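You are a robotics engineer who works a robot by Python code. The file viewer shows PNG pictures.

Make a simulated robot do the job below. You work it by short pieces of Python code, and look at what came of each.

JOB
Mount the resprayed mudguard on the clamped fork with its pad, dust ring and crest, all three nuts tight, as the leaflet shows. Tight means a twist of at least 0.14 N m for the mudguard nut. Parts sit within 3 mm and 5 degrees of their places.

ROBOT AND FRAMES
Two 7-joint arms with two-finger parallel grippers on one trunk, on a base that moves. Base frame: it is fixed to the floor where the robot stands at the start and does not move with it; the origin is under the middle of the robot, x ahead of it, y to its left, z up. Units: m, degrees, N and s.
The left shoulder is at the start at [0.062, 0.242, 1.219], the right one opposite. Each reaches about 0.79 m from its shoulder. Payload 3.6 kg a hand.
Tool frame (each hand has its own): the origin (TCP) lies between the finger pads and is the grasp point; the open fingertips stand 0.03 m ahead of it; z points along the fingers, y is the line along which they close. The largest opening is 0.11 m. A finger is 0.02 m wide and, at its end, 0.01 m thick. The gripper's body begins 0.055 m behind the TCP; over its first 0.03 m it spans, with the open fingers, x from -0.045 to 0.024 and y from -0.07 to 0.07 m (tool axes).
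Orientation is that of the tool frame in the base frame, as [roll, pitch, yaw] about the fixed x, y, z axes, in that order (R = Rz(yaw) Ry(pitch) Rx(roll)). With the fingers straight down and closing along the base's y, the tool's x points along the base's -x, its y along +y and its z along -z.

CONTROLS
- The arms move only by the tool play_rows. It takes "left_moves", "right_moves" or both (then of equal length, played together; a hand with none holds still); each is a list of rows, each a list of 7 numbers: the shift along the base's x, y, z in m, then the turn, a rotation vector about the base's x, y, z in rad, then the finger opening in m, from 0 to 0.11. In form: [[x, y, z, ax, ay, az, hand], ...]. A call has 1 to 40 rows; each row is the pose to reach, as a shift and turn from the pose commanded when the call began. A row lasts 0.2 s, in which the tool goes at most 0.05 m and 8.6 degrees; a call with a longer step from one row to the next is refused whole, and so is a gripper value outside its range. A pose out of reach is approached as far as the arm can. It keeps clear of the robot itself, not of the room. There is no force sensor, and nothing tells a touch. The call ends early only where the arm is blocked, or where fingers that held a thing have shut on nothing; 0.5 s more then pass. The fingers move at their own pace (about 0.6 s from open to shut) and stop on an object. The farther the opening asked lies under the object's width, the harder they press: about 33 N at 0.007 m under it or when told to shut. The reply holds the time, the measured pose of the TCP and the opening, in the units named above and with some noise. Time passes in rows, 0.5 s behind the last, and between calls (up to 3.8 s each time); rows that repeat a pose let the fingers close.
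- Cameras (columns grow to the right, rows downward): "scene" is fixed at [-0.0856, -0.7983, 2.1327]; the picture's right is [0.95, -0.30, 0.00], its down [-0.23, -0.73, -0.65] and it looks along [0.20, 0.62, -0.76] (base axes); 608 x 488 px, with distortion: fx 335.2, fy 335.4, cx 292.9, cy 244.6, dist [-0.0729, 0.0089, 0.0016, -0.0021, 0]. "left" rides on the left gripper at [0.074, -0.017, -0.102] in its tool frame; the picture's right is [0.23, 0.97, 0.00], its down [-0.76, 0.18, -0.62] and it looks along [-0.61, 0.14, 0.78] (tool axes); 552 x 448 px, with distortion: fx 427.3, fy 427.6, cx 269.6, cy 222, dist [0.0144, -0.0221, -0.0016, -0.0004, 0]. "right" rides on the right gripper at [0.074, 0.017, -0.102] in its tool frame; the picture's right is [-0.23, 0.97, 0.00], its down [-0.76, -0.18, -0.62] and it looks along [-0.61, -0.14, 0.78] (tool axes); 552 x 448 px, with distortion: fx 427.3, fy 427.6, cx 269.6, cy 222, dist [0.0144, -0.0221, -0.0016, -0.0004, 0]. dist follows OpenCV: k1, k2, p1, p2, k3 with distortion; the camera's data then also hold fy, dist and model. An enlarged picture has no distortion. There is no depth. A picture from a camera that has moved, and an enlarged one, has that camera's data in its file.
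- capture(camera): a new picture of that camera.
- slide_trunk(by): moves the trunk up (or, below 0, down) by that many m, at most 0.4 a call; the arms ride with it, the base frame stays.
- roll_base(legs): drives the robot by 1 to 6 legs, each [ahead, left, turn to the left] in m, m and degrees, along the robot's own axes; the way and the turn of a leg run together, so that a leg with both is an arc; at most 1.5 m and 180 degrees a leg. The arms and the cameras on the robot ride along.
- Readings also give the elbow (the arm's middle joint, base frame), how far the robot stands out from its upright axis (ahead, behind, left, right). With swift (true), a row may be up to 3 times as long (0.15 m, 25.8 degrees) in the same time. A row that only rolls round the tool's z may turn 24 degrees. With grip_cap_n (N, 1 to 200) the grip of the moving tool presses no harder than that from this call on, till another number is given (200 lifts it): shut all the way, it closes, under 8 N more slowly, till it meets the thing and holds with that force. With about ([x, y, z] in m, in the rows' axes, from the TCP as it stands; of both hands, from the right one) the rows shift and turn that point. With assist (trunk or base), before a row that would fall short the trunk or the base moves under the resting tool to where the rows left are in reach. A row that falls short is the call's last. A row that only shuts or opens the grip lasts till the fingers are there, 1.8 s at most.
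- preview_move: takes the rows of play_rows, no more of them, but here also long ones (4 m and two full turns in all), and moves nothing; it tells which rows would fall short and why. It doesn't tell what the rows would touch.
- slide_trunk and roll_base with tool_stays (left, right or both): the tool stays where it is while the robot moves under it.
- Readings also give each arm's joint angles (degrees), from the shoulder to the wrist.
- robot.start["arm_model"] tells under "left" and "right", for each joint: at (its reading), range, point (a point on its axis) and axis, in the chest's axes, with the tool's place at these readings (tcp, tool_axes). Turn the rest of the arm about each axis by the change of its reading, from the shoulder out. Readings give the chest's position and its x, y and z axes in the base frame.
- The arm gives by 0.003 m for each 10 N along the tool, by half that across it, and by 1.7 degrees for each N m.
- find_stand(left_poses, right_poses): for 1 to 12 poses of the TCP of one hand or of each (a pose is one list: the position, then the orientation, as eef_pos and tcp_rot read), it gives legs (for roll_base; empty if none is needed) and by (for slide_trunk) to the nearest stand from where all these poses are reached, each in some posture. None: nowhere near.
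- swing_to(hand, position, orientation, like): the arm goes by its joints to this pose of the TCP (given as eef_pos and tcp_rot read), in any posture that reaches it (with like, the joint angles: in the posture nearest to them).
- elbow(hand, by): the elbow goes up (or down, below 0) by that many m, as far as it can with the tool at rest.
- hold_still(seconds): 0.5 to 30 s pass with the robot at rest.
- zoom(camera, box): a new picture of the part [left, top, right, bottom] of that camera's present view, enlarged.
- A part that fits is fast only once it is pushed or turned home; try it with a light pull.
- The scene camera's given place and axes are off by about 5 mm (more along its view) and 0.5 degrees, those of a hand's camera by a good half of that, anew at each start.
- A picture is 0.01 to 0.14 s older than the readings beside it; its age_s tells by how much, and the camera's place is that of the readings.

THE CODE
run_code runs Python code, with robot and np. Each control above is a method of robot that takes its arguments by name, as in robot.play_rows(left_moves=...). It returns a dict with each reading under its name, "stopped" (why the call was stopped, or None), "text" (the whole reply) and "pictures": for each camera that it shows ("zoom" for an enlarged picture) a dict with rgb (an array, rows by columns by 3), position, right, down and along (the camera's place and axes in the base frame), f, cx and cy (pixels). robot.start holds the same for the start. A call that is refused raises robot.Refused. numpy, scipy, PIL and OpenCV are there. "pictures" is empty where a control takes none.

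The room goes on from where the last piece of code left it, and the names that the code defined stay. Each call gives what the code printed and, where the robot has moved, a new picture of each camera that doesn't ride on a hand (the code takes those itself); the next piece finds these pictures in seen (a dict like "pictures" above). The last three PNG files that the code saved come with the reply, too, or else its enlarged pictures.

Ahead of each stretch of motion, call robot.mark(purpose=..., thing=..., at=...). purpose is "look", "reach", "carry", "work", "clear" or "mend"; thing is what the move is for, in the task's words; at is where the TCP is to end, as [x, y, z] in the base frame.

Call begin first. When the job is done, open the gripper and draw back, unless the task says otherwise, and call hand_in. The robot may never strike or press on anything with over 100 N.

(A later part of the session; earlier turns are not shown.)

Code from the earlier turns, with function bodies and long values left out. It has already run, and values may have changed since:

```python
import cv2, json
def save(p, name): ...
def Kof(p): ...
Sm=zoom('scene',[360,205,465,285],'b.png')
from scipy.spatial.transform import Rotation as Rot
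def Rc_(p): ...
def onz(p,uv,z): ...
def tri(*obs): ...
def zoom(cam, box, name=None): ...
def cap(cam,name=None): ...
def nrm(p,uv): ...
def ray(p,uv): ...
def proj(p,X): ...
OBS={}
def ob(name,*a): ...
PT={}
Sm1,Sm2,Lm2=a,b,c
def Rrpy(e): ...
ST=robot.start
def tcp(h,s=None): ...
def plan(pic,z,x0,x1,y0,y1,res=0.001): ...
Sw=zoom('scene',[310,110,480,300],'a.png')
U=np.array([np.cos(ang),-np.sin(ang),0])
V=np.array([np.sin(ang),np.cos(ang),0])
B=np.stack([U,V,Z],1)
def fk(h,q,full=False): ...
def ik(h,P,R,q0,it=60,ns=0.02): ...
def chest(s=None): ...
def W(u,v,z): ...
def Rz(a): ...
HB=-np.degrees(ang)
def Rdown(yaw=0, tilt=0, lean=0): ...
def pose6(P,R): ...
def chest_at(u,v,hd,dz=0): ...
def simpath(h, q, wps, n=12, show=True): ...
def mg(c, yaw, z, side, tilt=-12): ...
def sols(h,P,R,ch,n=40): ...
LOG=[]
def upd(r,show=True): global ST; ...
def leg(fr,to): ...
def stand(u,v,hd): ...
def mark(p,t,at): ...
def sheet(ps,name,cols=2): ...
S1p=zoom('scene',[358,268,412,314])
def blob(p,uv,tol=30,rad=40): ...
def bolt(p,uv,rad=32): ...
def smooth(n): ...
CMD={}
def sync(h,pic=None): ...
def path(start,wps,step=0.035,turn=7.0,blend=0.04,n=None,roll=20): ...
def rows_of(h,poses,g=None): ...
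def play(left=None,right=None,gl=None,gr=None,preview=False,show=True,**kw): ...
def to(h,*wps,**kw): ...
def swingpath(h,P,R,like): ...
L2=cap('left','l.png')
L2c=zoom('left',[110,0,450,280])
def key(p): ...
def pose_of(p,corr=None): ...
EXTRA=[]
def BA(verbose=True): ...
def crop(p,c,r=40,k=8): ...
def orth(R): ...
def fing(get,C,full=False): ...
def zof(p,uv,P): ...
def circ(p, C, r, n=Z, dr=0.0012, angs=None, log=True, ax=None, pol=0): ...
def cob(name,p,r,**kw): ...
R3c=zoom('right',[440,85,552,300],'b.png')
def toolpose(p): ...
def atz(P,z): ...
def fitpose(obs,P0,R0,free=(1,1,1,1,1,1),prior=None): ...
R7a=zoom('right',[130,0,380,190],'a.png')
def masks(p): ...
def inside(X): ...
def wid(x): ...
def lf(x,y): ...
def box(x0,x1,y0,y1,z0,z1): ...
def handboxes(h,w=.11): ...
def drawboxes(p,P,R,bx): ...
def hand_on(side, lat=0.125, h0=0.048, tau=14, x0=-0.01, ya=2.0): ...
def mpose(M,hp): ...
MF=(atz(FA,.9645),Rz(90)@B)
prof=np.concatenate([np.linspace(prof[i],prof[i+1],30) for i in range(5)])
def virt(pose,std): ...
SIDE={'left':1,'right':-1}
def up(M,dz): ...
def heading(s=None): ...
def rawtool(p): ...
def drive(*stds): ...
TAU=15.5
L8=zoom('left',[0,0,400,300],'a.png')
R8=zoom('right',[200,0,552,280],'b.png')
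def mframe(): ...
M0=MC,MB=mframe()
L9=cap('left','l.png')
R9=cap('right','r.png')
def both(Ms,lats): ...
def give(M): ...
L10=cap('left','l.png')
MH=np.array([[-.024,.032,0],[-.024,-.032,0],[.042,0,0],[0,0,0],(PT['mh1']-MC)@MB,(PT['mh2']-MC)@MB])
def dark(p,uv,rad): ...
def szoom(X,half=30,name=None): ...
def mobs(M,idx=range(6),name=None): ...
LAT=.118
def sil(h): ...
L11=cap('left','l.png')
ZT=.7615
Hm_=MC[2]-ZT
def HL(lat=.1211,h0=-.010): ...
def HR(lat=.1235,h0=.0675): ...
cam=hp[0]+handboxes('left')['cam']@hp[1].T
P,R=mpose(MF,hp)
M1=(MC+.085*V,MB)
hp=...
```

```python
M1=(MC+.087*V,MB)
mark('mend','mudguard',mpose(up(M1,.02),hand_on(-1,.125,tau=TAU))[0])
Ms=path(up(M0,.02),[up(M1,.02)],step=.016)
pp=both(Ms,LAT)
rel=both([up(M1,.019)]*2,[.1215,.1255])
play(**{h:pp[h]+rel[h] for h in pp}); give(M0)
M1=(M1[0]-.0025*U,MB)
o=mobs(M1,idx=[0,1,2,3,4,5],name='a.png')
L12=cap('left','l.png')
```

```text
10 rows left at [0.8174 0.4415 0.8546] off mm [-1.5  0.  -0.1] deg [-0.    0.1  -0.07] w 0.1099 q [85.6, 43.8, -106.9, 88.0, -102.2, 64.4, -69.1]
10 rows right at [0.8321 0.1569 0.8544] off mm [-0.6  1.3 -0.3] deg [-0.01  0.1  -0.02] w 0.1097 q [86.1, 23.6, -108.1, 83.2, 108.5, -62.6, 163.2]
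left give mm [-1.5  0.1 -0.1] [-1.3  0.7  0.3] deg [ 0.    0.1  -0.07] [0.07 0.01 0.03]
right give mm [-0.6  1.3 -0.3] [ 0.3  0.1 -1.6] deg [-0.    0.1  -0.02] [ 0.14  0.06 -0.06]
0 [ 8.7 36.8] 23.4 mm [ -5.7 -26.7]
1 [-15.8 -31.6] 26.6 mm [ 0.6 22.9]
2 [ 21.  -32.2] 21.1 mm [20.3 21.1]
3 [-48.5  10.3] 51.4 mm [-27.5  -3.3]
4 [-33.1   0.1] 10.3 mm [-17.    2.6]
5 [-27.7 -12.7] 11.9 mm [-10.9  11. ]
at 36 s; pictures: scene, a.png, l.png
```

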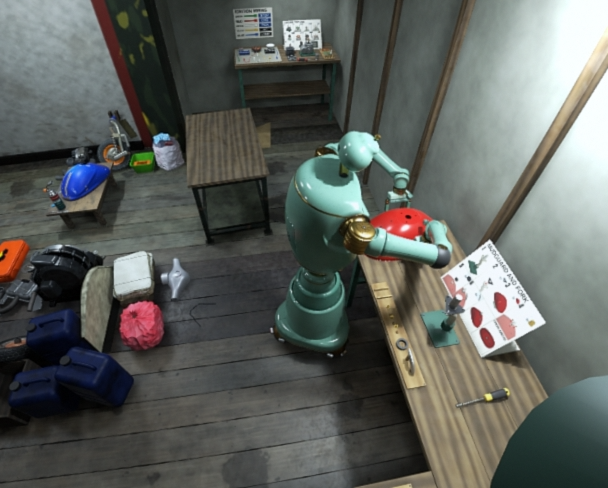

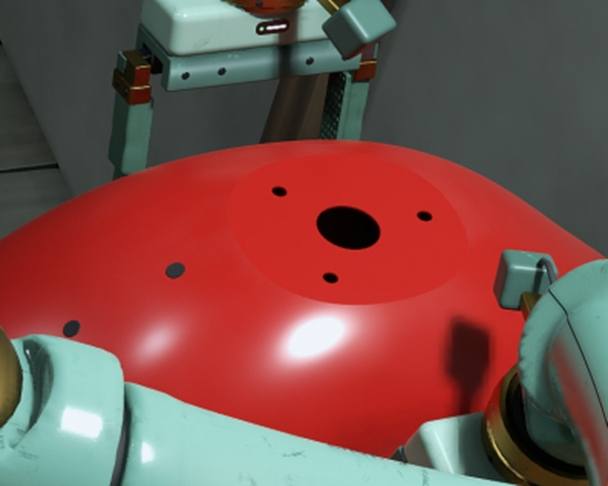

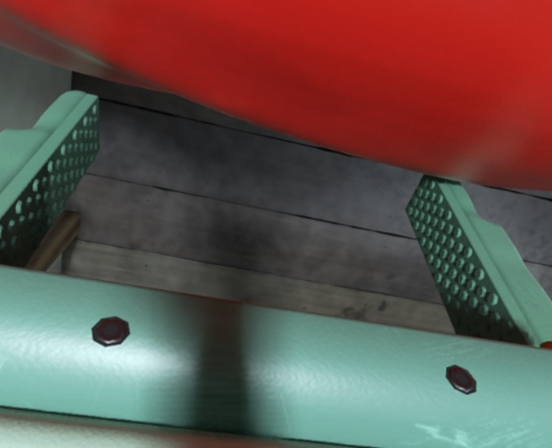

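```python
M1=(M1[0]-.0275*U-.0033*V,MB)
o=mobs(M1)
P,R,res=fitpose(o,*M1,free=(1,1,0,0,0,1)); M1=(P,R); Y1=np.degrees(Rot.from_matrix(B.T@R).as_rotvec()[2]); print(P@B,Y1,res.round(1))
def HE(h,x,h0=None):
    # left: at the rear, camera inward; right: at the front, camera outward. x: the fingertips' inner edge
    if h=='left': R=B.T@Rdown(0,-7); return np.array([x,0,(h0 or .016)-Hm_])-R@[.01,0,.03],R
    R=B.T@Rdown(0,10); return np.array([-x,0,(h0 or .009)-Hm_])-R@[-.01,0,.03],R
SC=stand(.55,.72,-70); SD=stand(.31,-.237,0)
pl={}
for h in SIDE:
    hp=HE(h,.228)
    pl[h]=[virt(mpose(up(M1,.24),HE(h,.25)),SC),virt(mpose(M1,HE(h,.25)),SC),virt(mpose(M1,hp),SC),virt(mpose(up(M1,.3),hp),SC),virt(mpose(up(MF,.275),hp),SD),virt(mpose(MF,hp),SD)]
    print(h,pl[h][0][0]@B,np.degrees(Rot.from_matrix(pl[h][0][1]@CMD[h][1].T).as_rotvec()))
    chC=chest_at(.55,.72,-70); chD=chest_at(.31,-.237,0)
    simpath(h,ST[h+'_joint angles'],[(*mpose(up(M1,.24),HE(h,.25)),chC),(*mpose(M1,HE(h,.25)),chC),(*mpose(up(M1,.3),hp),chC),(*mpose(up(MF,.275),hp),chD),(*mpose(MF,hp),chD)])
    P,R=mpose(M1,HE(h,.25)); print({k:((P+b@R.T)@U).max().round(3) for k,b in handboxes(h).items()})
play(left=pl['left'],right=pl['right'],preview=True)
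for uv in [(301,283),(325,281),(392,0),(420,0)]:
    o_,v_=ray(Sw,uv); print('post',(o_+v_*(1.145-o_@U)/(v_@U))@B)
print(np.array(ST['left_elbow'])@B,np.array(ST['right_elbow'])@B)
```

```text
0 [ 0.7 -0.1] 11.5 mm [0.4 0. ]
1 [ 0.7 -0.3] 11.9 mm [0.4 0.1]
2 [0.9 0. ] 11.5 mm [ 0.4 -0.1]
3 [0.8 0.1] 51.6 mm [ 0.4 -0.1]
4 [-0.3 -0.7] 16.7 mm [0.  0.5]
5 [ 0.  -0.6] 17.2 mm [0.2 0.4]
[0.8055 0.2957 0.94  ] 2.520168266480199 [ 0.1 -0.1 -0.4  0.1 -0.1  0.2 -0.2 -0.1  0.4 -0.1  0.3  0. ]
left [0.8825 0.5732 1.0461] [  8.1926  -2.3598 -15.3948]
left [1.069 0.307 1.046] [ 106.   47. -103.   70. -107.  104. -119.] err 0.0 elbow [1.07 0.6  1.25]
left [1.069 0.307 0.806] [  76.   36.  -97.   48. -104.   77. -119.] err 0.0 elbow [1.03 0.56 1.12]
left [1.047 0.306 1.106] [ 113.   45. -103.   72. -109.  112. -118.] err 0.0 elbow [1.07 0.6  1.28]
left [0.782 0.004 1.106] [ 113.   52.  -97.  103. -108.  106.  -73.] err 0.0 elbow [0.58 0.23 1.27]
left [0.782 0.004 0.831] [  79.   47. -101.   93. -120.   72.  -62.] err 0.0 elbow [0.59 0.21 1.14]
{'f1': np.float64(1.083), 'f2': np.float64(1.089), 'body': np.float64(1.109), 'back': np.float64(1.13), 'cam': np.float64(1.025), 'wrist': np.float64(1.133)}
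right [0.7487 0.0618 1.0383] [ -8.7597 -34.9558 156.9769]
right [0.541 0.284 1.038] [  92.   49.  -83.  123.  121. -102.   33.] err 0.0 elbow [0.22 0.29 1.2 ]
right [0.541 0.284 0.798] [ 59.  43. -86. 105.  81. -79.  15.] err 0.0 elbow [0.23 0.33 1.07]
right [0.563 0.285 1.098] [ 102.   44.  -82.  119.  132. -107.   37.] err 0.0 elbow [0.24 0.28 1.24]
right [ 0.782 -0.481  1.098] [ 102.   54.  -85.  104.  138. -111.   -3.] err 0.0 elbow [ 0.58 -0.71  1.24]
right [ 0.782 -0.481  0.823] [ 65.  48. -83.  91.  98. -80. -24.] err 0.0 elbow [ 0.57 -0.69  1.1 ]
{'f1': np.float64(0.553), 'f2': np.float64(0.559), 'body': np.float64(0.557), 'back': np.float64(0.578), 'cam': np.float64(0.462), 'wrist': np.float64(0.562)}
6 every row is in reach
post [1.145  0.9254 0.2438]
post [1.145  0.806  0.3709]
post [1.145  0.9384 1.1756]
post [1.145  0.8311 1.2291]
[0.6078 0.65   1.1626] [ 0.6992 -0.121   1.1537]
at 36 s; pictures: scene, 146_zoom.png
```

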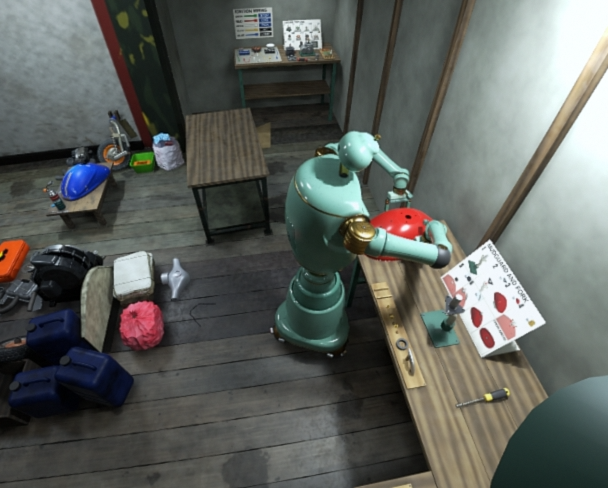

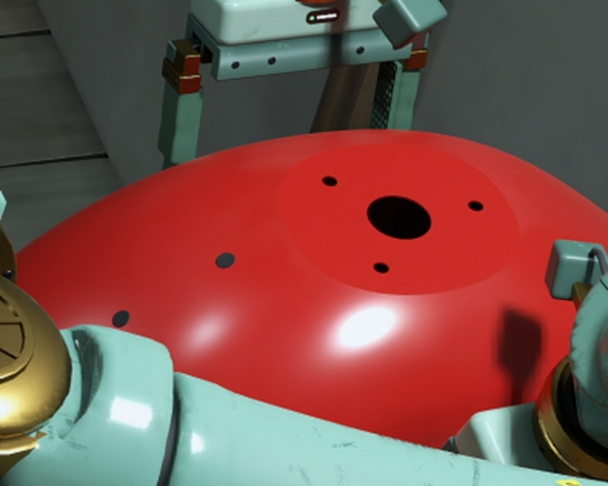

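```python
def HE(h,x):
    # x: where the fingers' inner edge meets the shell
    if h=='left': R=B.T@Rdown(0,-4); return np.array([x,0,.013-Hm_])-R@[.01,0,.03],R
    R=B.T@Rdown(0,15); return np.array([-x,0,.001-Hm_])-R@[-.01,0,.017],R
M2=(M1[0]-.038*M1[1][:,0],M1[1])
SC=stand(.52,.71,-76)
tg={'left':mpose(up(M1,.24),HE('left',.243)),'right':mpose(up(M2,.25),HE('right',.238))}
pp={h:to(h,mpose(up(M1,.13),hand_on(s,.15,tau=TAU,x0=.02)),mpose(up(M1,.2),hand_on(s,.16,tau=TAU,x0=.02)),virt(tg[h],SC),turn=8.3,step=.04,blend=.04) for h,s in SIDE.items()}
for h in pp: print(h,len(pp[h]),pp[h][-1][0]@B)
r=play(**pp,preview=True)
assert 'every row' in r['text']
mark('mend','mudguard',mpose(M2,HE('right',.231))[0])
play(**pp)
x,y,hd=ST['robot x, y, heading']; print('elbow there',(np.r_[SC[:2],0]+Rz(SC[2]-hd)@(np.array(ST['left_elbow'])-[x,y,0]))@B)
```

```text
left 12 [0.8352 0.6514 1.0437]
right 28 [0.7531 0.1125 1.0263]
28 every row is in reach
28 rows left at [0.8343 0.6528 1.0446] off mm [-0.9  1.4  0.9] deg [-0.01 -0.1   0.09] w 0.1099 q [114.9, 58.6, -114.8, 78.3, -105.3, 99.1, -115.4]
28 rows right at [0.753  0.1141 1.0259] off mm [-0.   1.6 -0.4] deg [-0.07  0.21  0.03] w 0.1097 q [87.3, 42.0, -80.7, 119.4, 115.6, -97.3, 27.8]
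elbow there [1.0584 0.6009 1.2634]
at 42 s; pictures: scene
```

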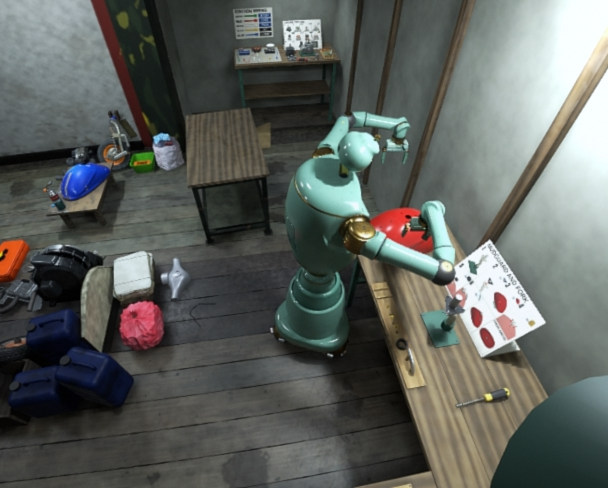

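```python
def sweep(stds,pts,n=6):
    cur=np.r_[ST['robot x, y, heading'][:2],heading()]; rel={k:Rz(-cur[2])@(np.array(p)-[cur[0],cur[1],0]) for k,p in pts.items()}
    for s in stds:
        a,l,th=leg(cur,s)
        for t in np.linspace(0,1,n+1)[1:]:
            pos=cur[:2]+Rz(cur[2]+th*t/2)[:2,:2]@[a,l]*t*np.sinc(np.radians(th*t)/2/np.pi); hd=cur[2]+th*t; b=(np.r_[pos,0]@B)[:2]
            print(b.round(2),round(hd-HB),'corner',round(np.hypot(*(b-[.548,.407])),2),'leg',round(np.hypot(*(b-[.61,.38])),2),{k:((np.r_[pos,0]+Rz(hd)@p)@B).round(2).tolist() for k,p in rel.items()})
        cur=s
way=[stand(.30,.52,-28),stand(.51,.71,-76)]
sweep(way,{'lw':CMD['left'][0]-CMD['left'][1][:,2]*.19,'le':ST['left_elbow'],'r':CMD['right'][0]},4)
mark('mend','mudguard',mpose(M2,HE('right',.231))[0])
r=drive(*way)
L13=cap('left','l.png');R13=cap('right','r.png')
```

```text
[0.31 0.28] -5 corner 0.27 leg 0.32 {'lw': [0.87, 0.67, 1.23], 'le': [0.59, 0.75, 1.26], 'r': [0.71, 0.13, 1.03]}
[0.3  0.36] -13 corner 0.26 leg 0.32 {'lw': [0.9, 0.67, 1.23], 'le': [0.64, 0.79, 1.26], 'r': [0.68, 0.16, 1.03]}
[0.29 0.44] -20 corner 0.26 leg 0.32 {'lw': [0.94, 0.67, 1.23], 'le': [0.69, 0.82, 1.26], 'r': [0.64, 0.19, 1.03]}
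[0.3  0.52] -28 corner 0.27 leg 0.34 {'lw': [0.97, 0.66, 1.23], 'le': [0.74, 0.85, 1.26], 'r': [0.61, 0.23, 1.03]}
[0.34 0.58] -40 corner 0.28 leg 0.34 {'lw': [1.02, 0.58, 1.23], 'le': [0.84, 0.81, 1.26], 'r': [0.58, 0.23, 1.03]}
[0.38 0.64] -52 corner 0.28 leg 0.34 {'lw': [1.05, 0.49, 1.23], 'le': [0.92, 0.76, 1.26], 'r': [0.55, 0.25, 1.03]}
[0.44 0.68] -64 corner 0.29 leg 0.34 {'lw': [1.07, 0.4, 1.23], 'le': [0.99, 0.68, 1.26], 'r': [0.53, 0.26, 1.03]}
[0.51 0.71] -76 corner 0.31 leg 0.34 {'lw': [1.06, 0.31, 1.23], 'le': [1.05, 0.6, 1.26], 'r': [0.51, 0.28, 1.03]}
left [1.0512 0.3084 1.0446] [-179.9, -4.0, 173.5] 0.1099 [114.9, 58.6, -114.9, 78.3, -105.3, 99.1, -115.4]
right [0.5081 0.2843 1.0274] [179.9, 15.0, 173.0] 0.1097 [87.4, 42.0, -80.7, 119.4, 115.6, -97.3, 27.9]
t 47.4 base [0.5122 0.7144] -76.4
left off [-1.   1.   0.9]
right off [ 0.5 -0.9  1.1]
at 47 s; pictures: scene, l.png, r.png
```

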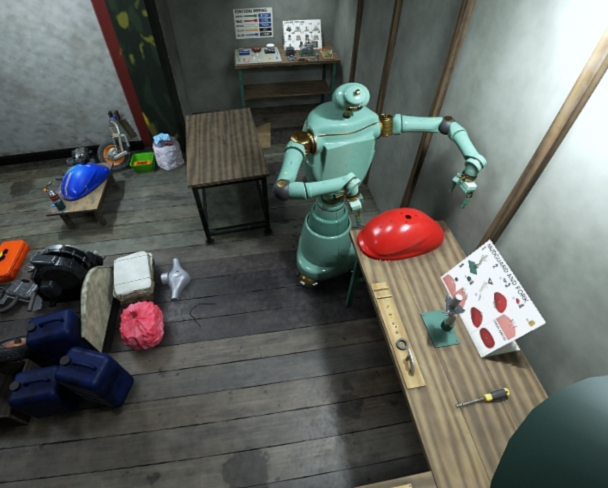

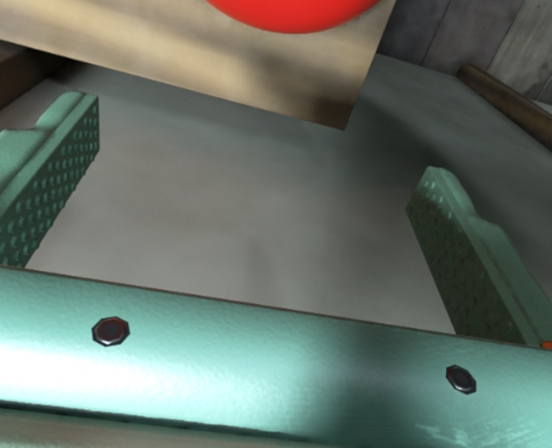

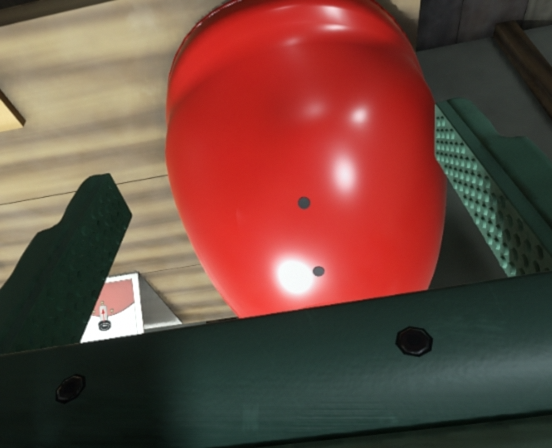

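```python
L13a=zoom('left',[190,0,400,140]); R13a=zoom('right',[255,190,370,285])
m=masks(L13a); pts=[(x,np.nonzero(m[:200,x])[0].max()+.5) for x in range(50,500,30) if m[:200,x].any()]
for hh in (.02,.04): print(hh,[((onz(L13a,uv,ZT+hh)-M1[0])@M1[1])[:2].round(4).tolist() for uv in pts])
o=mobs(M1)
for i,n in enumerate(['kL','kR','kB','kC','k1','k2']):
    PT[n]=M1[0]+M1[1]@MH[i]; OBS[n]=[(o[i][0],tuple(o[i][1]))]
for n in ['k1','k2']: ob(n,blob(R13a,proj(R13a,PT[n])[0],70,60))
ob('tc',(Sm,(483.5,102)),(L8,(270,333)),(L13,(344,128.5)))
EXTRA.append(lambda g,C:np.array([g('k1')[2]-g('mh1')[2],g('k2')[2]-g('mh2')[2]])/0.0002)
BA(['k1','k2','mh1','mh2','mC','tc','sA','sB','sC'])
save(R13a,'a.png'); save(L13a,'b.png'); Sx=zoom('scene',[415,100,515,215],'c.png')
```

```text
0.02 [[0.2378, -0.044], [0.2414, -0.0344], [0.2439, -0.0249], [0.2457, -0.0154], [0.2467, -0.006], [0.2469, 0.0034], [0.2465, 0.0127], [0.245, 0.0218], [0.243, 0.0308], [0.2404, 0.0396], [0.2367, 0.048], [0.2322, 0.0562], [0.2267, 0.0639], [0.2208, 0.0714], [0.2139, 0.0784]]
0.04 [[0.2347, -0.0423], [0.2381, -0.0333], [0.2405, -0.0243], [0.2422, -0.0153], [0.2432, -0.0064], [0.2433, 0.0025], [0.243, 0.0113], [0.2416, 0.0199], [0.2396, 0.0284], [0.2372, 0.0367], [0.2337, 0.0447], [0.2295, 0.0524], [0.2243, 0.0597], [0.2186, 0.0668], [0.2121, 0.0734]]
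0 [-0.   0.1] 11.5 mm [-0. -0.]
1 [ 0.4 -0.2] 11.9 mm [0.2 0.1]
2 [ 0.1 -0.2] 11.5 mm [0.1 0.1]
3 [0.2 0.1] 51.6 mm [ 0.1 -0.1]
4 [-0.4  0.1] 16.8 mm [-0.2 -0. ]
5 [-0.3 -0.1] 17.3 mm [-0.2  0.1]
blob [236.957   60.8676] -> 235.1 60.8 d 60.2
blob [305.44   384.0408] -> 304.2 383.5 d 52.7
sA [ 0.7497 -0.2614  0.9744] sd [0.7 0.4 1.2] res [1.2 0.6 0.2 0.2 0.1]
mh1 [0.6945 0.2051 0.8943] sd [0.7 0.4 1.1] res [0.6 0.9 0.3 0.4]
mh2 [0.7439 0.2075 0.9272] sd [0.7 0.4 1.1] res [0.5 0.3 0.1]
sB [ 0.8141 -0.2613  0.9744] sd [0.8 0.4 1.2] res [0.2 0.4]
sC [ 0.7819 -0.1952  0.9744] sd [0.8 0.4 1.2] res [0.1 0.3 0. ]
mC [0.8346 0.2117 0.9403] sd [0.8 0.5 1.3] res [0.1 0.4]
k1 [0.6645 0.2893 0.8943] sd [0.9 0.5 1.1] res [0.1 0.1]
k2 [0.7139 0.2916 0.9271] sd [0.9 0.5 1.1] res [0.2 0.1]
tc [1.1219 0.4073 0.7577] sd [1.3 0.9 2. ] res [1.3 0.5 0.8]
scene [ 6.5  1.3 -2.6  3.3 -0.7  5.1] [2.2 2.  1.5 1.1 1.3 1.1]
left [ 1.6 -0.1  1.3  2.6 -2.1  1.4] [0.3 0.4 1.2 1.3 1.4 0.9]
right [ 0.1 -1.9  0.5  4.6 -2.2  0.8] [0.2 0.4 1.2 1.3 1.1 0.8]
cost 40.5 143 shots rms [0.36 0.36 0.29 0.42 0.37 0.38]
at 47 s; pictures: a.png, b.png, c.png
```

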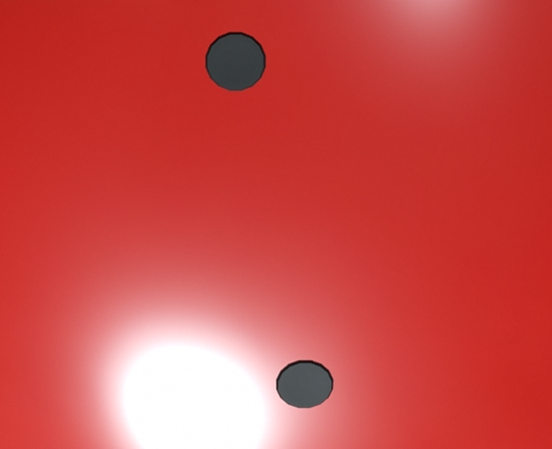

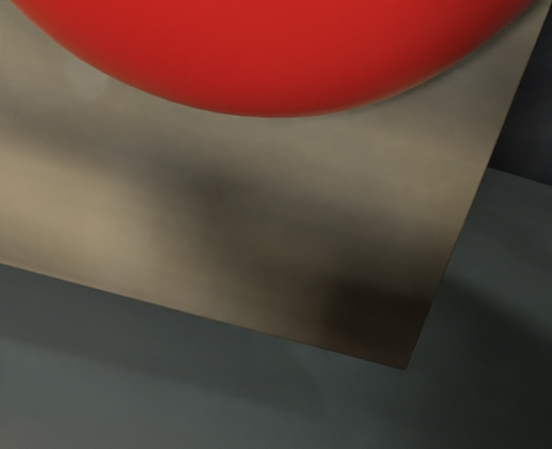

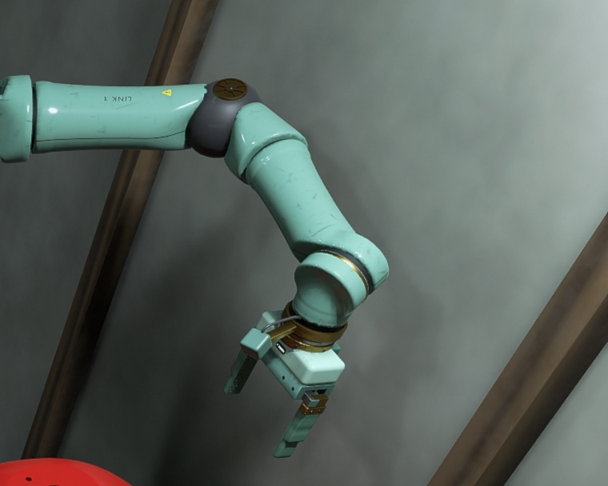

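```python
MC,MB=mframe(); MH[4]=(PT['mh1']-MC)@MB; MH[5]=(PT['mh2']-MC)@MB
P,R,res=fitpose([(p,uv,MH[i]) for i,(p,uv,_) in enumerate(o)],atz(M1[0],MC[2]),M1[1],free=(1,1,0,0,0,1)); M1=(P,R); print(P@B)
M2=(M1[0]-.042*M1[1][:,0],M1[1])
pl=to('left',mpose(up(M1,.12),HE('left',.247)),mpose(M1,HE('left',.244)),n=11)
pr=to('right',mpose(up(M2,.12),HE('right',.232)),mpose(M2,HE('right',.232)),n=11)
pl+=path(pl[-1],[mpose(M2,HE('left',.231))],step=.009)
mark('mend','mudguard',mpose(M2,HE('right',.231))[0])
play(left=pl,right=pr); give(M2)
L14=cap('left','l.png');R14=cap('right','r.png'); o=mobs(M2,name='a.png')
```

```text
[0.805  0.2954 0.9403]
20 rows left at [1.0063 0.3041 0.8041] off mm [ 0.5 -0.   0. ] deg [-0.19 -0.31  0.04] w 0.1099 q [81.9, 48.2, -110.1, 68.6, -102.0, 66.3, -100.1]
20 rows right at [0.5157 0.2829 0.7761] off mm [-1.5 -0.  -0.6] deg [ 0.1   0.   -0.35] w 0.1097 q [57.3, 33.7, -86.0, 96.6, 78.8, -72.9, 6.7]
left give mm [ 0.5 -0.1  0. ] [0.7 0.7 0.1] deg [-0.2  -0.3   0.04] [-0.21 -0.32  0.04]
right give mm [-1.5  0.1 -0.6] [-0.3 -0.3 -1.1] deg [ 0.1  -0.   -0.35] [ 0.29  0.15 -0.37]
0 [3.7 0.8] 11.7 mm [ 1.7 -0.9]
1 [3.9 0.7] 12.1 mm [ 1.8 -0.8]
2 [3.8 1. ] 11.6 mm [ 1.6 -1. ]
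3 [3.9 1. ] 52.0 mm [ 1.7 -1. ]
4 [2.8 0.3] 16.7 mm [ 1.4 -0.4]
5 [3.1 0.3] 17.2 mm [ 1.5 -0.4]
at 52 s; pictures: scene, l.png, r.png, a.png
```

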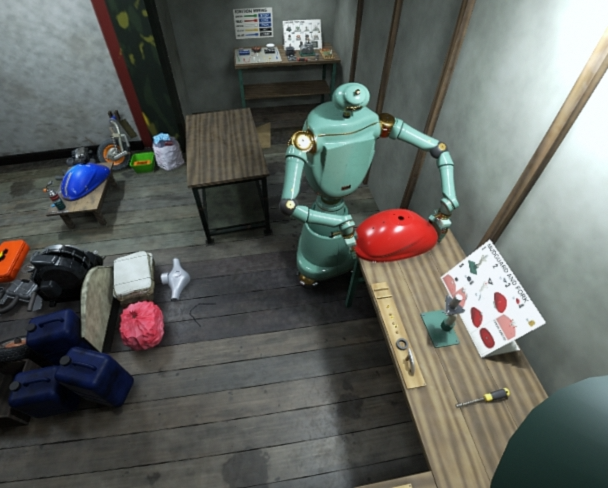

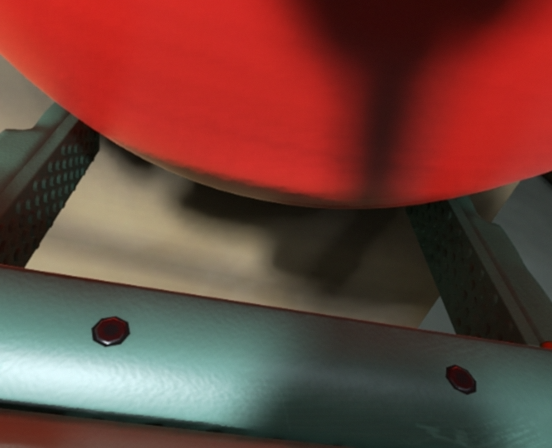

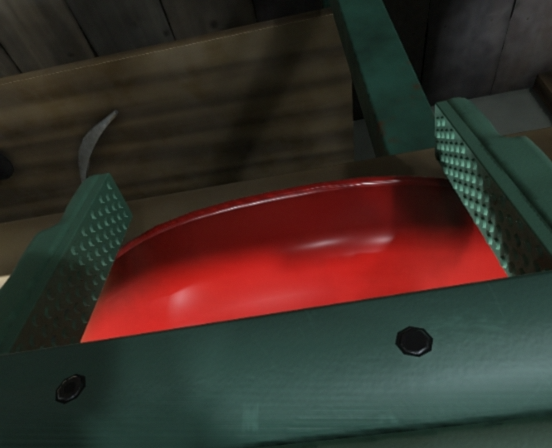

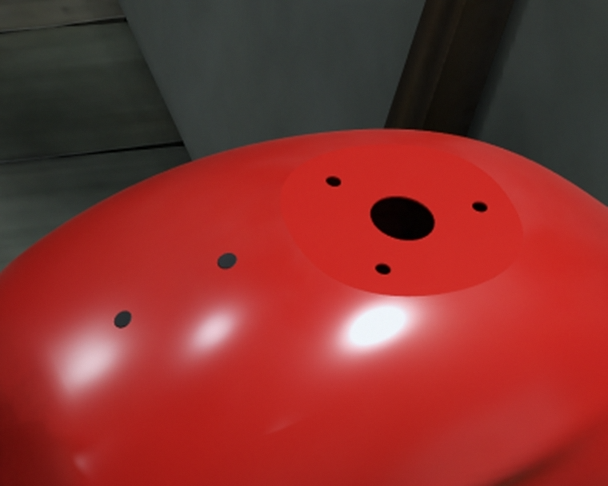

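```python
XS={'left':.228,'right':.229}
def hold(Ms): return {h:[mpose(M,HE(h,XS[h])) for M in Ms] for h in SIDE}
def sil2():
    out=[]
    for h,xs,a,b,sg in [('left',[20,200,330,520],30,240,-1),('right',[160,280,410],150,260,1)]:
        im=cv2.GaussianBlur(cap(h)['rgb'].astype(np.float32),(0,0),1.0); q=np.log((im[...,0]+6)/(im[...,1]+6))
        out.append([a+int(np.argmax(sg*np.gradient(q[a:b,x-3:x+4].mean(1)))) for x in xs])
    return out
print(sil2())
mark('carry','mudguard',mpose(MF,HE('right',.231))[0])
play(**hold([up(M2,z) for z in (0,0.001,.005,.012,.02)])); give(M2)
print(sil2())
L15=cap('left','l.png');R15=cap('right','r.png'); o=mobs(up(M2,.019),name='a.png')
```

```text
[[72, 174, 209, 180], [224, 200, 176]]
5 rows left at [1.001  0.3048 0.8245] off mm [-1.9  0.7  0.4] deg [-0.19 -0.11  0.04] w 0.1099 q [84.6, 49.8, -110.5, 72.5, -103.2, 68.5, -98.5]
5 rows right at [0.5178 0.2826 0.7964] off mm [-2.4 -0.5 -0.3] deg [ 0.   -0.   -0.37] w 0.1097 q [59.2, 34.4, -85.7, 99.5, 80.7, -75.5, 9.2]
left give mm [-1.9  0.8  0.4] [-0.9 -0.4  1.1] deg [-0.2  -0.1   0.04] [-0.13 -0.16 -0.01]
right give mm [-2.4 -0.4 -0.3] [-1.2 -0.7 -0.1] deg [ 0.   -0.   -0.37] [ 0.15  0.08 -0.37]
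[[131, 147, 186, 143], [172, 195, 167]]
0 [  5.1 -33.4] 12.8 mm [11.2 23.3]
1 [ 16.3 -14.1] 21.8 mm [11.5  8.2]
2 [  6.7 -21. ] 12.8 mm [ 9.1 14. ]
3 [-9.7 28.9] 52.0 mm [-12.2 -18.9]
4 [-7.6 28.5] 16.8 mm [ -9.9 -18.6]
5 [-8.5 28.7] 17.2 mm [-10.8 -18.8]
at 53 s; pictures: scene, l.png, r.png, a.png
```

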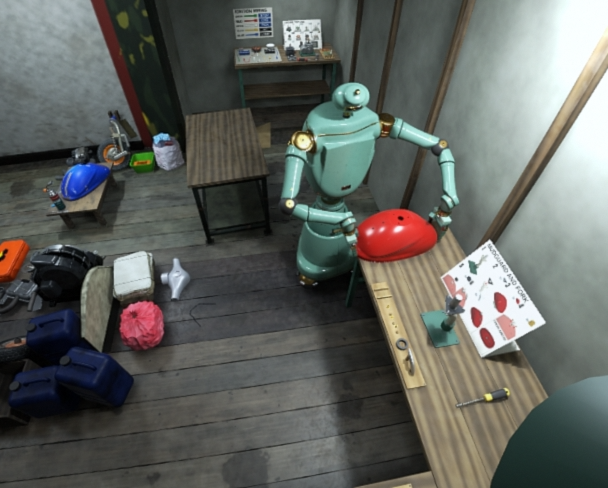

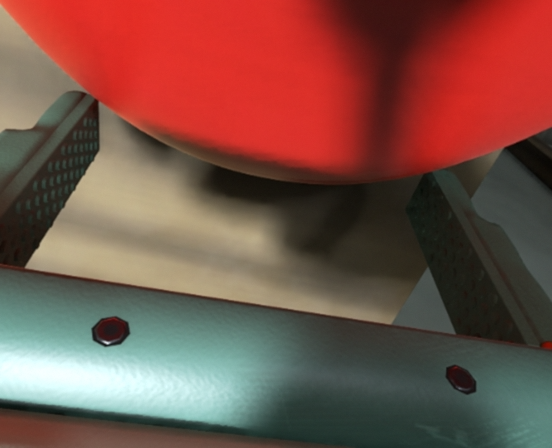

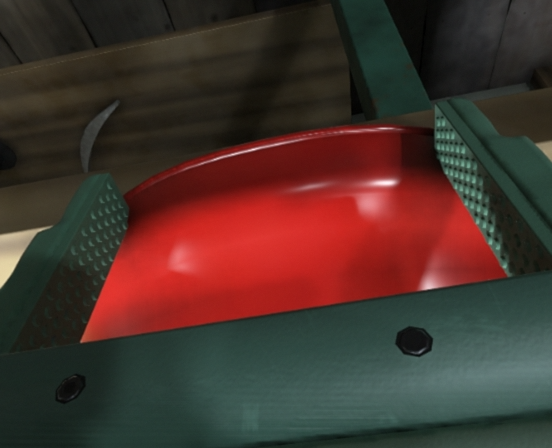

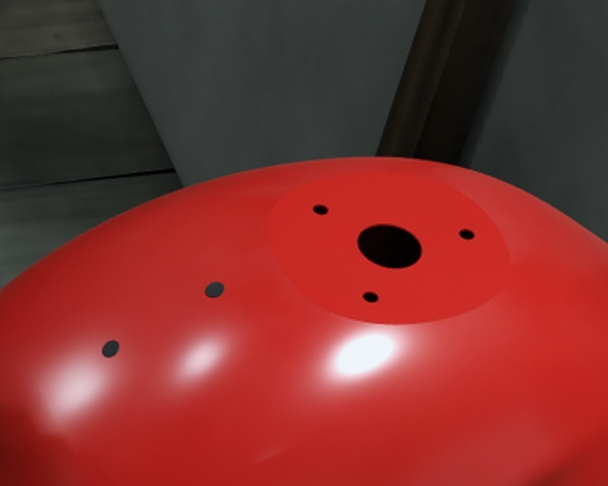

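```python
o=mobs(M2)
mark('mend','mudguard',mpose(M2,HE('right',.228))[0])
pp={h:[mpose(up(M2,z),HE(h,XS[h]+d)) for z,d in [(.013,.002),(.005,.002),(0,.002),(0,-.001),(0,-.004)]] for h in SIDE}
play(**pp); give(M2)
print(sil2())
L15=cap('left','l.png');R15=cap('right','r.png'); o=mobs(M2,name='a.png')
```

```text
0 [-1.   2.3] 11.7 mm [-1.1 -1.5]
1 [-0.1  2.1] 12.0 mm [-0.6 -1.4]
2 [-0.9  1.8] 11.6 mm [-0.9 -1.2]
3 [-0.6  2.2] 52.1 mm [-0.9 -1.5]
4 [-0.9  2.9] 16.8 mm [-1.1 -1.9]
5 [-1.   2.5] 17.3 mm [-1.1 -1.6]
5 rows left at [1.0045 0.3057 0.8055] off mm [5.6 1.9 1.4] deg [-0.17 -0.71  0.14] w 0.1099 q [82.1, 48.3, -110.1, 69.7, -103.0, 66.4, -98.7]
5 rows right at [0.5193 0.2826 0.7748] off mm [-4.9 -0.6 -1.9] deg [ 0.17  0.61 -0.22] w 0.1099 q [57.3, 33.0, -86.0, 96.1, 78.9, -73.5, 7.0]
left give mm [5.7 1.6 1.4] [ 6.7 -0.2  2.4] deg [-0.2  -0.7   0.14] [-0.22 -0.7   0.09]
right give mm [-4.9 -0.4 -1.9] [-6.   1.  -0.6] deg [ 0.19  0.6  -0.22] [ 0.28  0.7  -0.2 ]
[[71, 171, 208, 180], [215, 182, 169]]
0 [-0.9  2.3] 11.6 mm [-1.  -1.6]
1 [0.1 2.1] 12.1 mm [-0.5 -1.4]
2 [-0.8  1.7] 11.6 mm [-0.9 -1.1]
3 [-0.5  2.2] 52.1 mm [-0.8 -1.5]
4 [-0.8  3. ] 16.7 mm [-1. -2.]
5 [-0.9  2.5] 17.3 mm [-1.  -1.6]
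at 54 s; pictures: scene, l.png, r.png, a.png
```

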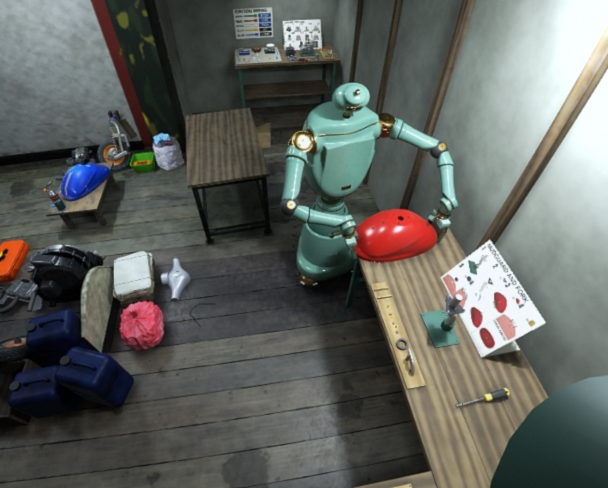

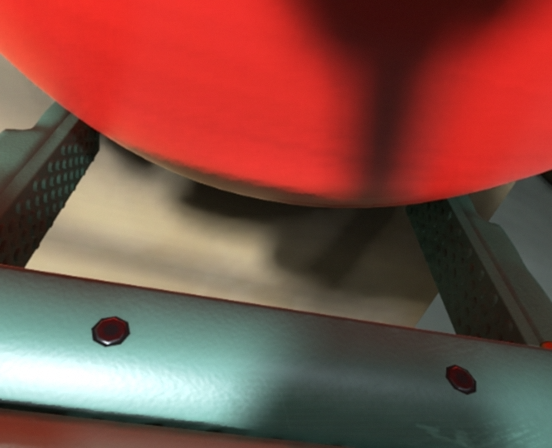

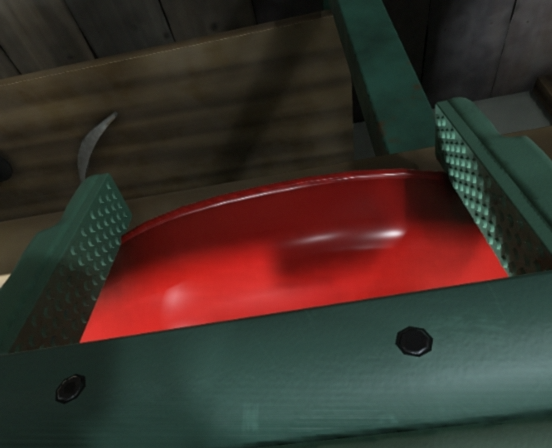

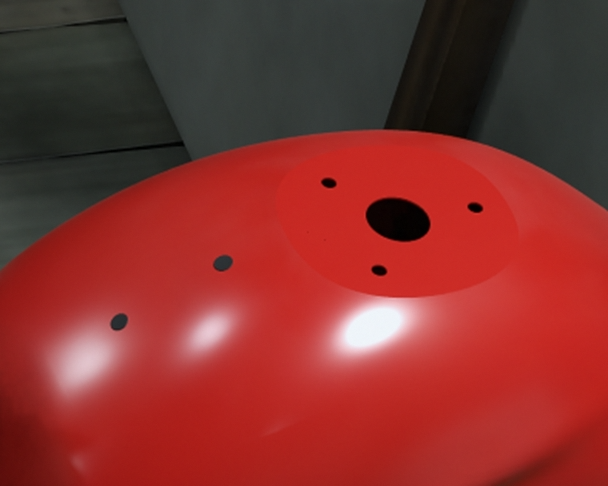

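```python
XS={'left':.224,'right':.225}
mark('carry','mudguard',mpose(MF,HE('right',.231))[0])
play(**hold([up(M2,z) for z in (0.002,.006,.010)])); give(M2)
print(sil2())
L15=cap('left','l.png');R15=cap('right','r.png'); o=mobs(up(M2,.005),name='a.png')
```

```text
3 rows left at [1.003  0.3048 0.8134] off mm [ 4.1  0.9 -0.7] deg [ 0.05 -1.1   0.23] w 0.1099 q [84.9, 48.6, -113.3, 71.5, -102.1, 66.0, -97.2]
3 rows right at [0.5192 0.2826 0.782 ] off mm [-5.  -0.7 -4.7] deg [ 0.24  1.11 -0.1 ] w 0.1099 q [58.3, 33.3, -86.1, 97.4, 79.7, -75.2, 8.4]
left give mm [ 4.1  0.8 -0.7] [ 4.7  0.8 -1.6] deg [ 0.   -1.1   0.23] [ 0.01 -1.13  0.29]
right give mm [-5.  -0.4 -4.7] [-4.7 -1.3 -4.8] deg [ 0.29  1.1  -0.1 ] [ 0.33  1.08 -0.15]
[[72, 171, 208, 181], [215, 192, 169]]
0 [-1.   0.7] 11.6 mm [-0.7 -0.4]
1 [0.1 0.6] 12.1 mm [-0.1 -0.4]
2 [-0.8  0. ] 11.6 mm [-0.4  0. ]
3 [-0.6  0.6] 52.2 mm [-0.5 -0.4]
4 [-0.9  1.7] 16.8 mm [-0.8 -1.1]
5 [-0.9  1.1] 17.3 mm [-0.7 -0.7]
at 55 s; pictures: scene, l.png, r.png, a.png
```

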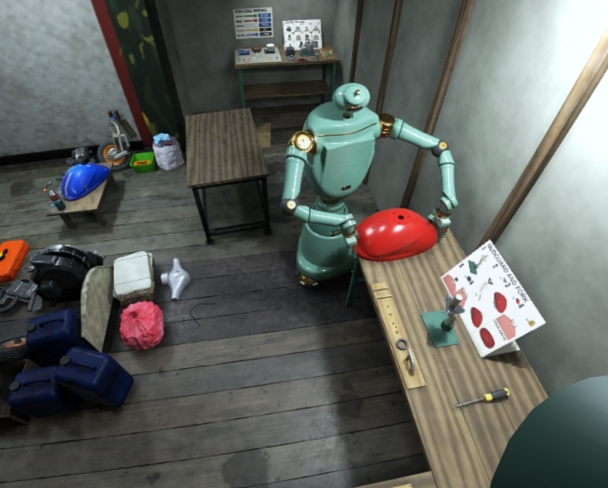

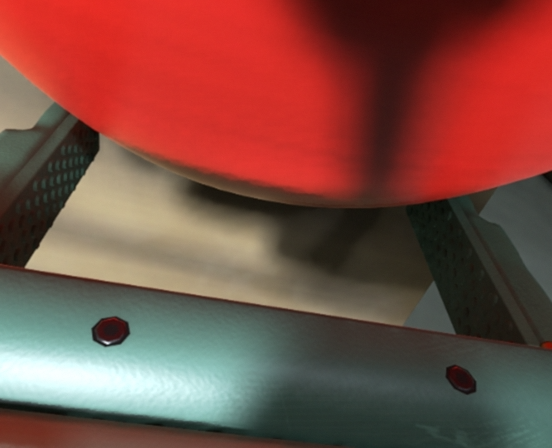

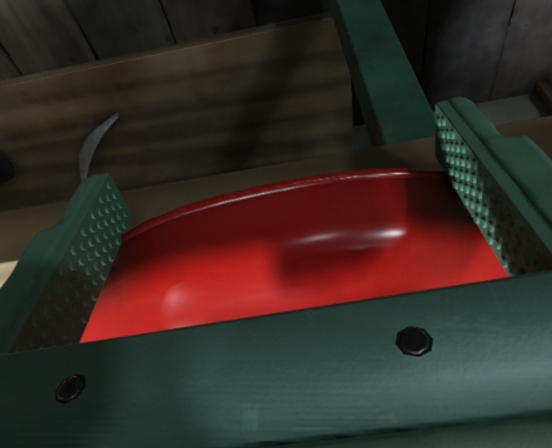

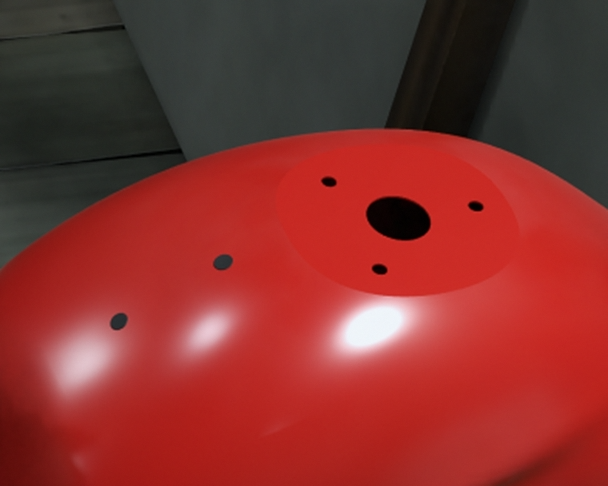

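```python
XS={'left':.2235,'right':.2245}
play(**hold([up(M2,z) for z in (0.014,.022,.03)]),show=False)
def curM():
    hp=HE('left',XS['left']); R=CMD['left'][1]@hp[1].T; return CMD['left'][0]-R@hp[0],R
r=drive(stand(.475,.70,-71)); M3=curM(); give(M3); print(sil2(),M3[0]@B)
o=mobs(up(M3,-.005))
Ms=path(M3,[(atz(M3[0],MC[2]+.315),M3[1])],step=.022)
play(**hold(Ms),preview=True)
way=[stand(.29,.52,-28),stand(.28,.15,0),stand(.30,-.237,0)]
sweep(way,{'lw':CMD['left'][0]-CMD['left'][1][:,2]*.19,'m':M3[0],'r':CMD['right'][0]},3)
```

```text
left [1.001  0.3357 0.8317] [179.9, -2.9, 178.8] 0.1099 [87.5, 50.1, -113.6, 74.3, -103.0, 68.2, -96.8]
right [0.5203 0.2699 0.8007] [179.7, 13.8, 178.4] 0.1099 [60.2, 34.3, -85.8, 100.2, 81.9, -77.7, 10.5]
t 58.2 base [0.4748 0.7032] -71.0
left off [ 4.9  1.5 -2.4]
right off [-5.8 -1.3 -6. ]
left give mm [ 5.1  0.8 -2.4] [ 6.4  1.2 -3.8] deg [ 0.1  -1.1   0.27] [-0.02 -1.12  0.21]
right give mm [-5.9 -0.5 -6. ] [-5.6 -1.5 -5.4] deg [ 0.29  1.2  -0.05] [ 0.26  1.2  -0.07]
[[72, 173, 200, 182], [215, 181, 170]] [0.7626 0.3029 0.9703]
0 [-0.2  0.8] 11.6 mm [-0.3 -0.6]
1 [0.9 0.6] 12.1 mm [ 0.3 -0.5]
2 [-0.3  0.3] 11.6 mm [-0.2 -0.2]
3 [0.2 0.7] 52.1 mm [-0.1 -0.5]
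4 [0.3 1.6] 17.4 mm [-0.2 -1.1]
5 [0.2 1. ] 17.8 mm [-0.1 -0.7]
16 every row is in reach
[0.4  0.66] -57 corner 0.29 leg 0.35 {'lw': [1.01, 0.43, 1.02], 'm': [0.78, 0.34, 0.97], 'r': [0.56, 0.25, 0.81]}
[0.34 0.6 ] -42 corner 0.28 leg 0.35 {'lw': [0.98, 0.53, 1.02], 'm': [0.78, 0.38, 0.97], 'r': [0.59, 0.24, 0.81]}
[0.29 0.52] -28 corner 0.28 leg 0.35 {'lw': [0.93, 0.62, 1.02], 'm': [0.77, 0.42, 0.97], 'r': [0.62, 0.24, 0.81]}
[0.27 0.4 ] -19 corner 0.28 leg 0.34 {'lw': [0.88, 0.6, 1.02], 'm': [0.76, 0.38, 0.97], 'r': [0.64, 0.17, 0.81]}
[0.26 0.27] -9 corner 0.31 leg 0.36 {'lw': [0.84, 0.57, 1.02], 'm': [0.75, 0.34, 0.97], 'r': [0.67, 0.11, 0.81]}
[0.28 0.15] 0 corner 0.37 leg 0.4 {'lw': [0.8, 0.54, 1.02], 'm': [0.75, 0.29, 0.97], 'r': [0.71, 0.06, 0.81]}
[0.29 0.02] 0 corner 0.47 leg 0.48 {'lw': [0.81, 0.41, 1.02], 'm': [0.76, 0.16, 0.97], 'r': [0.71, -0.07, 0.81]}
[ 0.29 -0.11] 0 corner 0.57 leg 0.58 {'lw': [0.81, 0.28, 1.02], 'm': [0.77, 0.03, 0.97], 'r': [0.72, -0.2, 0.81]}
[ 0.3  -0.24] 0 corner 0.69 leg 0.69 {'lw': [0.82, 0.15, 1.02], 'm': [0.77, -0.1, 0.97], 'r': [0.73, -0.33, 0.81]}
at 58 s; pictures: scene, 207_zoom.png
```

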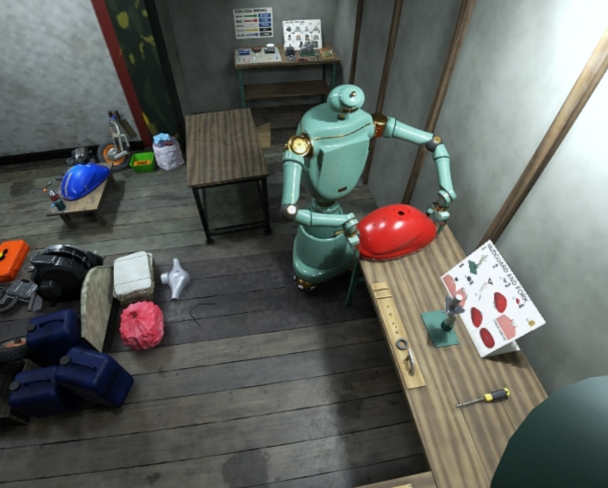

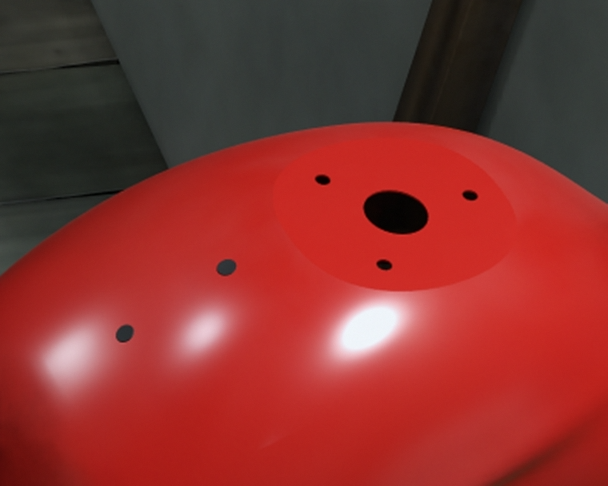

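```python
Ms=path(M3,[(atz(M3[0],MC[2]+.315),M3[1])],step=.018)
play(**hold(Ms)); M4=curM(); give(M4); s2=sil2(); print(s2)
assert abs(s2[0][1]-173)<=3 and abs(s2[0][3]-182)<=3
r=drive(*way); M5=curM(); give(M5); print(sil2(),M5[0]@B)
o=mobs(up(M5,-.005),name='a.png'); L16=cap('left','l.png');R16=cap('right','r.png')
```

```text
19 rows left at [1.0015 0.3356 1.1161] off mm [ 5.4  1.5 -3. ] deg [-0.01 -1.41  0.19] w 0.1099 q [124.1, 55.9, -113.9, 84.5, -107.8, 109.2, -110.7]
19 rows right at [0.5218 0.2691 1.0874] off mm [-4.4 -2.1 -4.3] deg [ 0.13  1.23 -0.15] w 0.1099 q [97.3, 38.7, -80.1, 116.1, 127.3, -102.7, 31.3]
left give mm [ 5.6  0.7 -3. ] [ 6.3  0.5 -2.2] deg [-0.2  -1.4   0.19] [-0.14 -1.43  0.23]
right give mm [-4.6 -1.5 -4.3] [-4.4 -2.4 -4.7] deg [ 0.29  1.2  -0.15] [ 0.28  1.21 -0.14]
[[74, 174, 200, 181], [216, 182, 170]]
left [0.8181 0.1404 1.1161] [-179.9, -2.5, -109.7] 0.1099 [124.0, 55.8, -113.9, 84.4, -107.8, 109.1, -110.7]
right [ 0.7287 -0.3379  1.087 ] [179.7, 13.8, -110.1] 0.1099 [97.4, 38.7, -80.1, 116.0, 127.3, -102.8, 31.4]
t 97.8 base [ 0.3053 -0.2417] 0.8
left off [ 0.2  6.1 -3. ]
right off [-0.4 -6.5 -4.7]
left give mm [ 6.   0.9 -3. ] [ 5.6  1.3 -2.2] deg [-0.1  -1.5   0.21] [-0.13 -1.49  0.16]
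right give mm [-6.4 -0.9 -4.7] [-5.1 -1.3 -4.2] deg [ 0.29  1.2  -0.12] [ 0.29  1.1  -0.2 ]
[[71, 180, 205, 180], [216, 192, 170]] [ 0.7737 -0.097   1.2553]
0 [ 4.  -3.9] 17.3 mm [2.4 1.6]
1 [ 3.3 -4.4] 17.5 mm [2.3 1.8]
2 [ 1.4 -3.3] 16.5 mm [1.4 1.6]
3 [ 2.9 -3.5] 72.5 mm [1.9 1.5]
4 [  7.8 -16. ] 6.0 mm [6.3 6.2]
5 [ 6.5 -4.1] 27.0 mm [3.2 1.4]
at 98 s; pictures: scene, a.png, l.png, r.png
```

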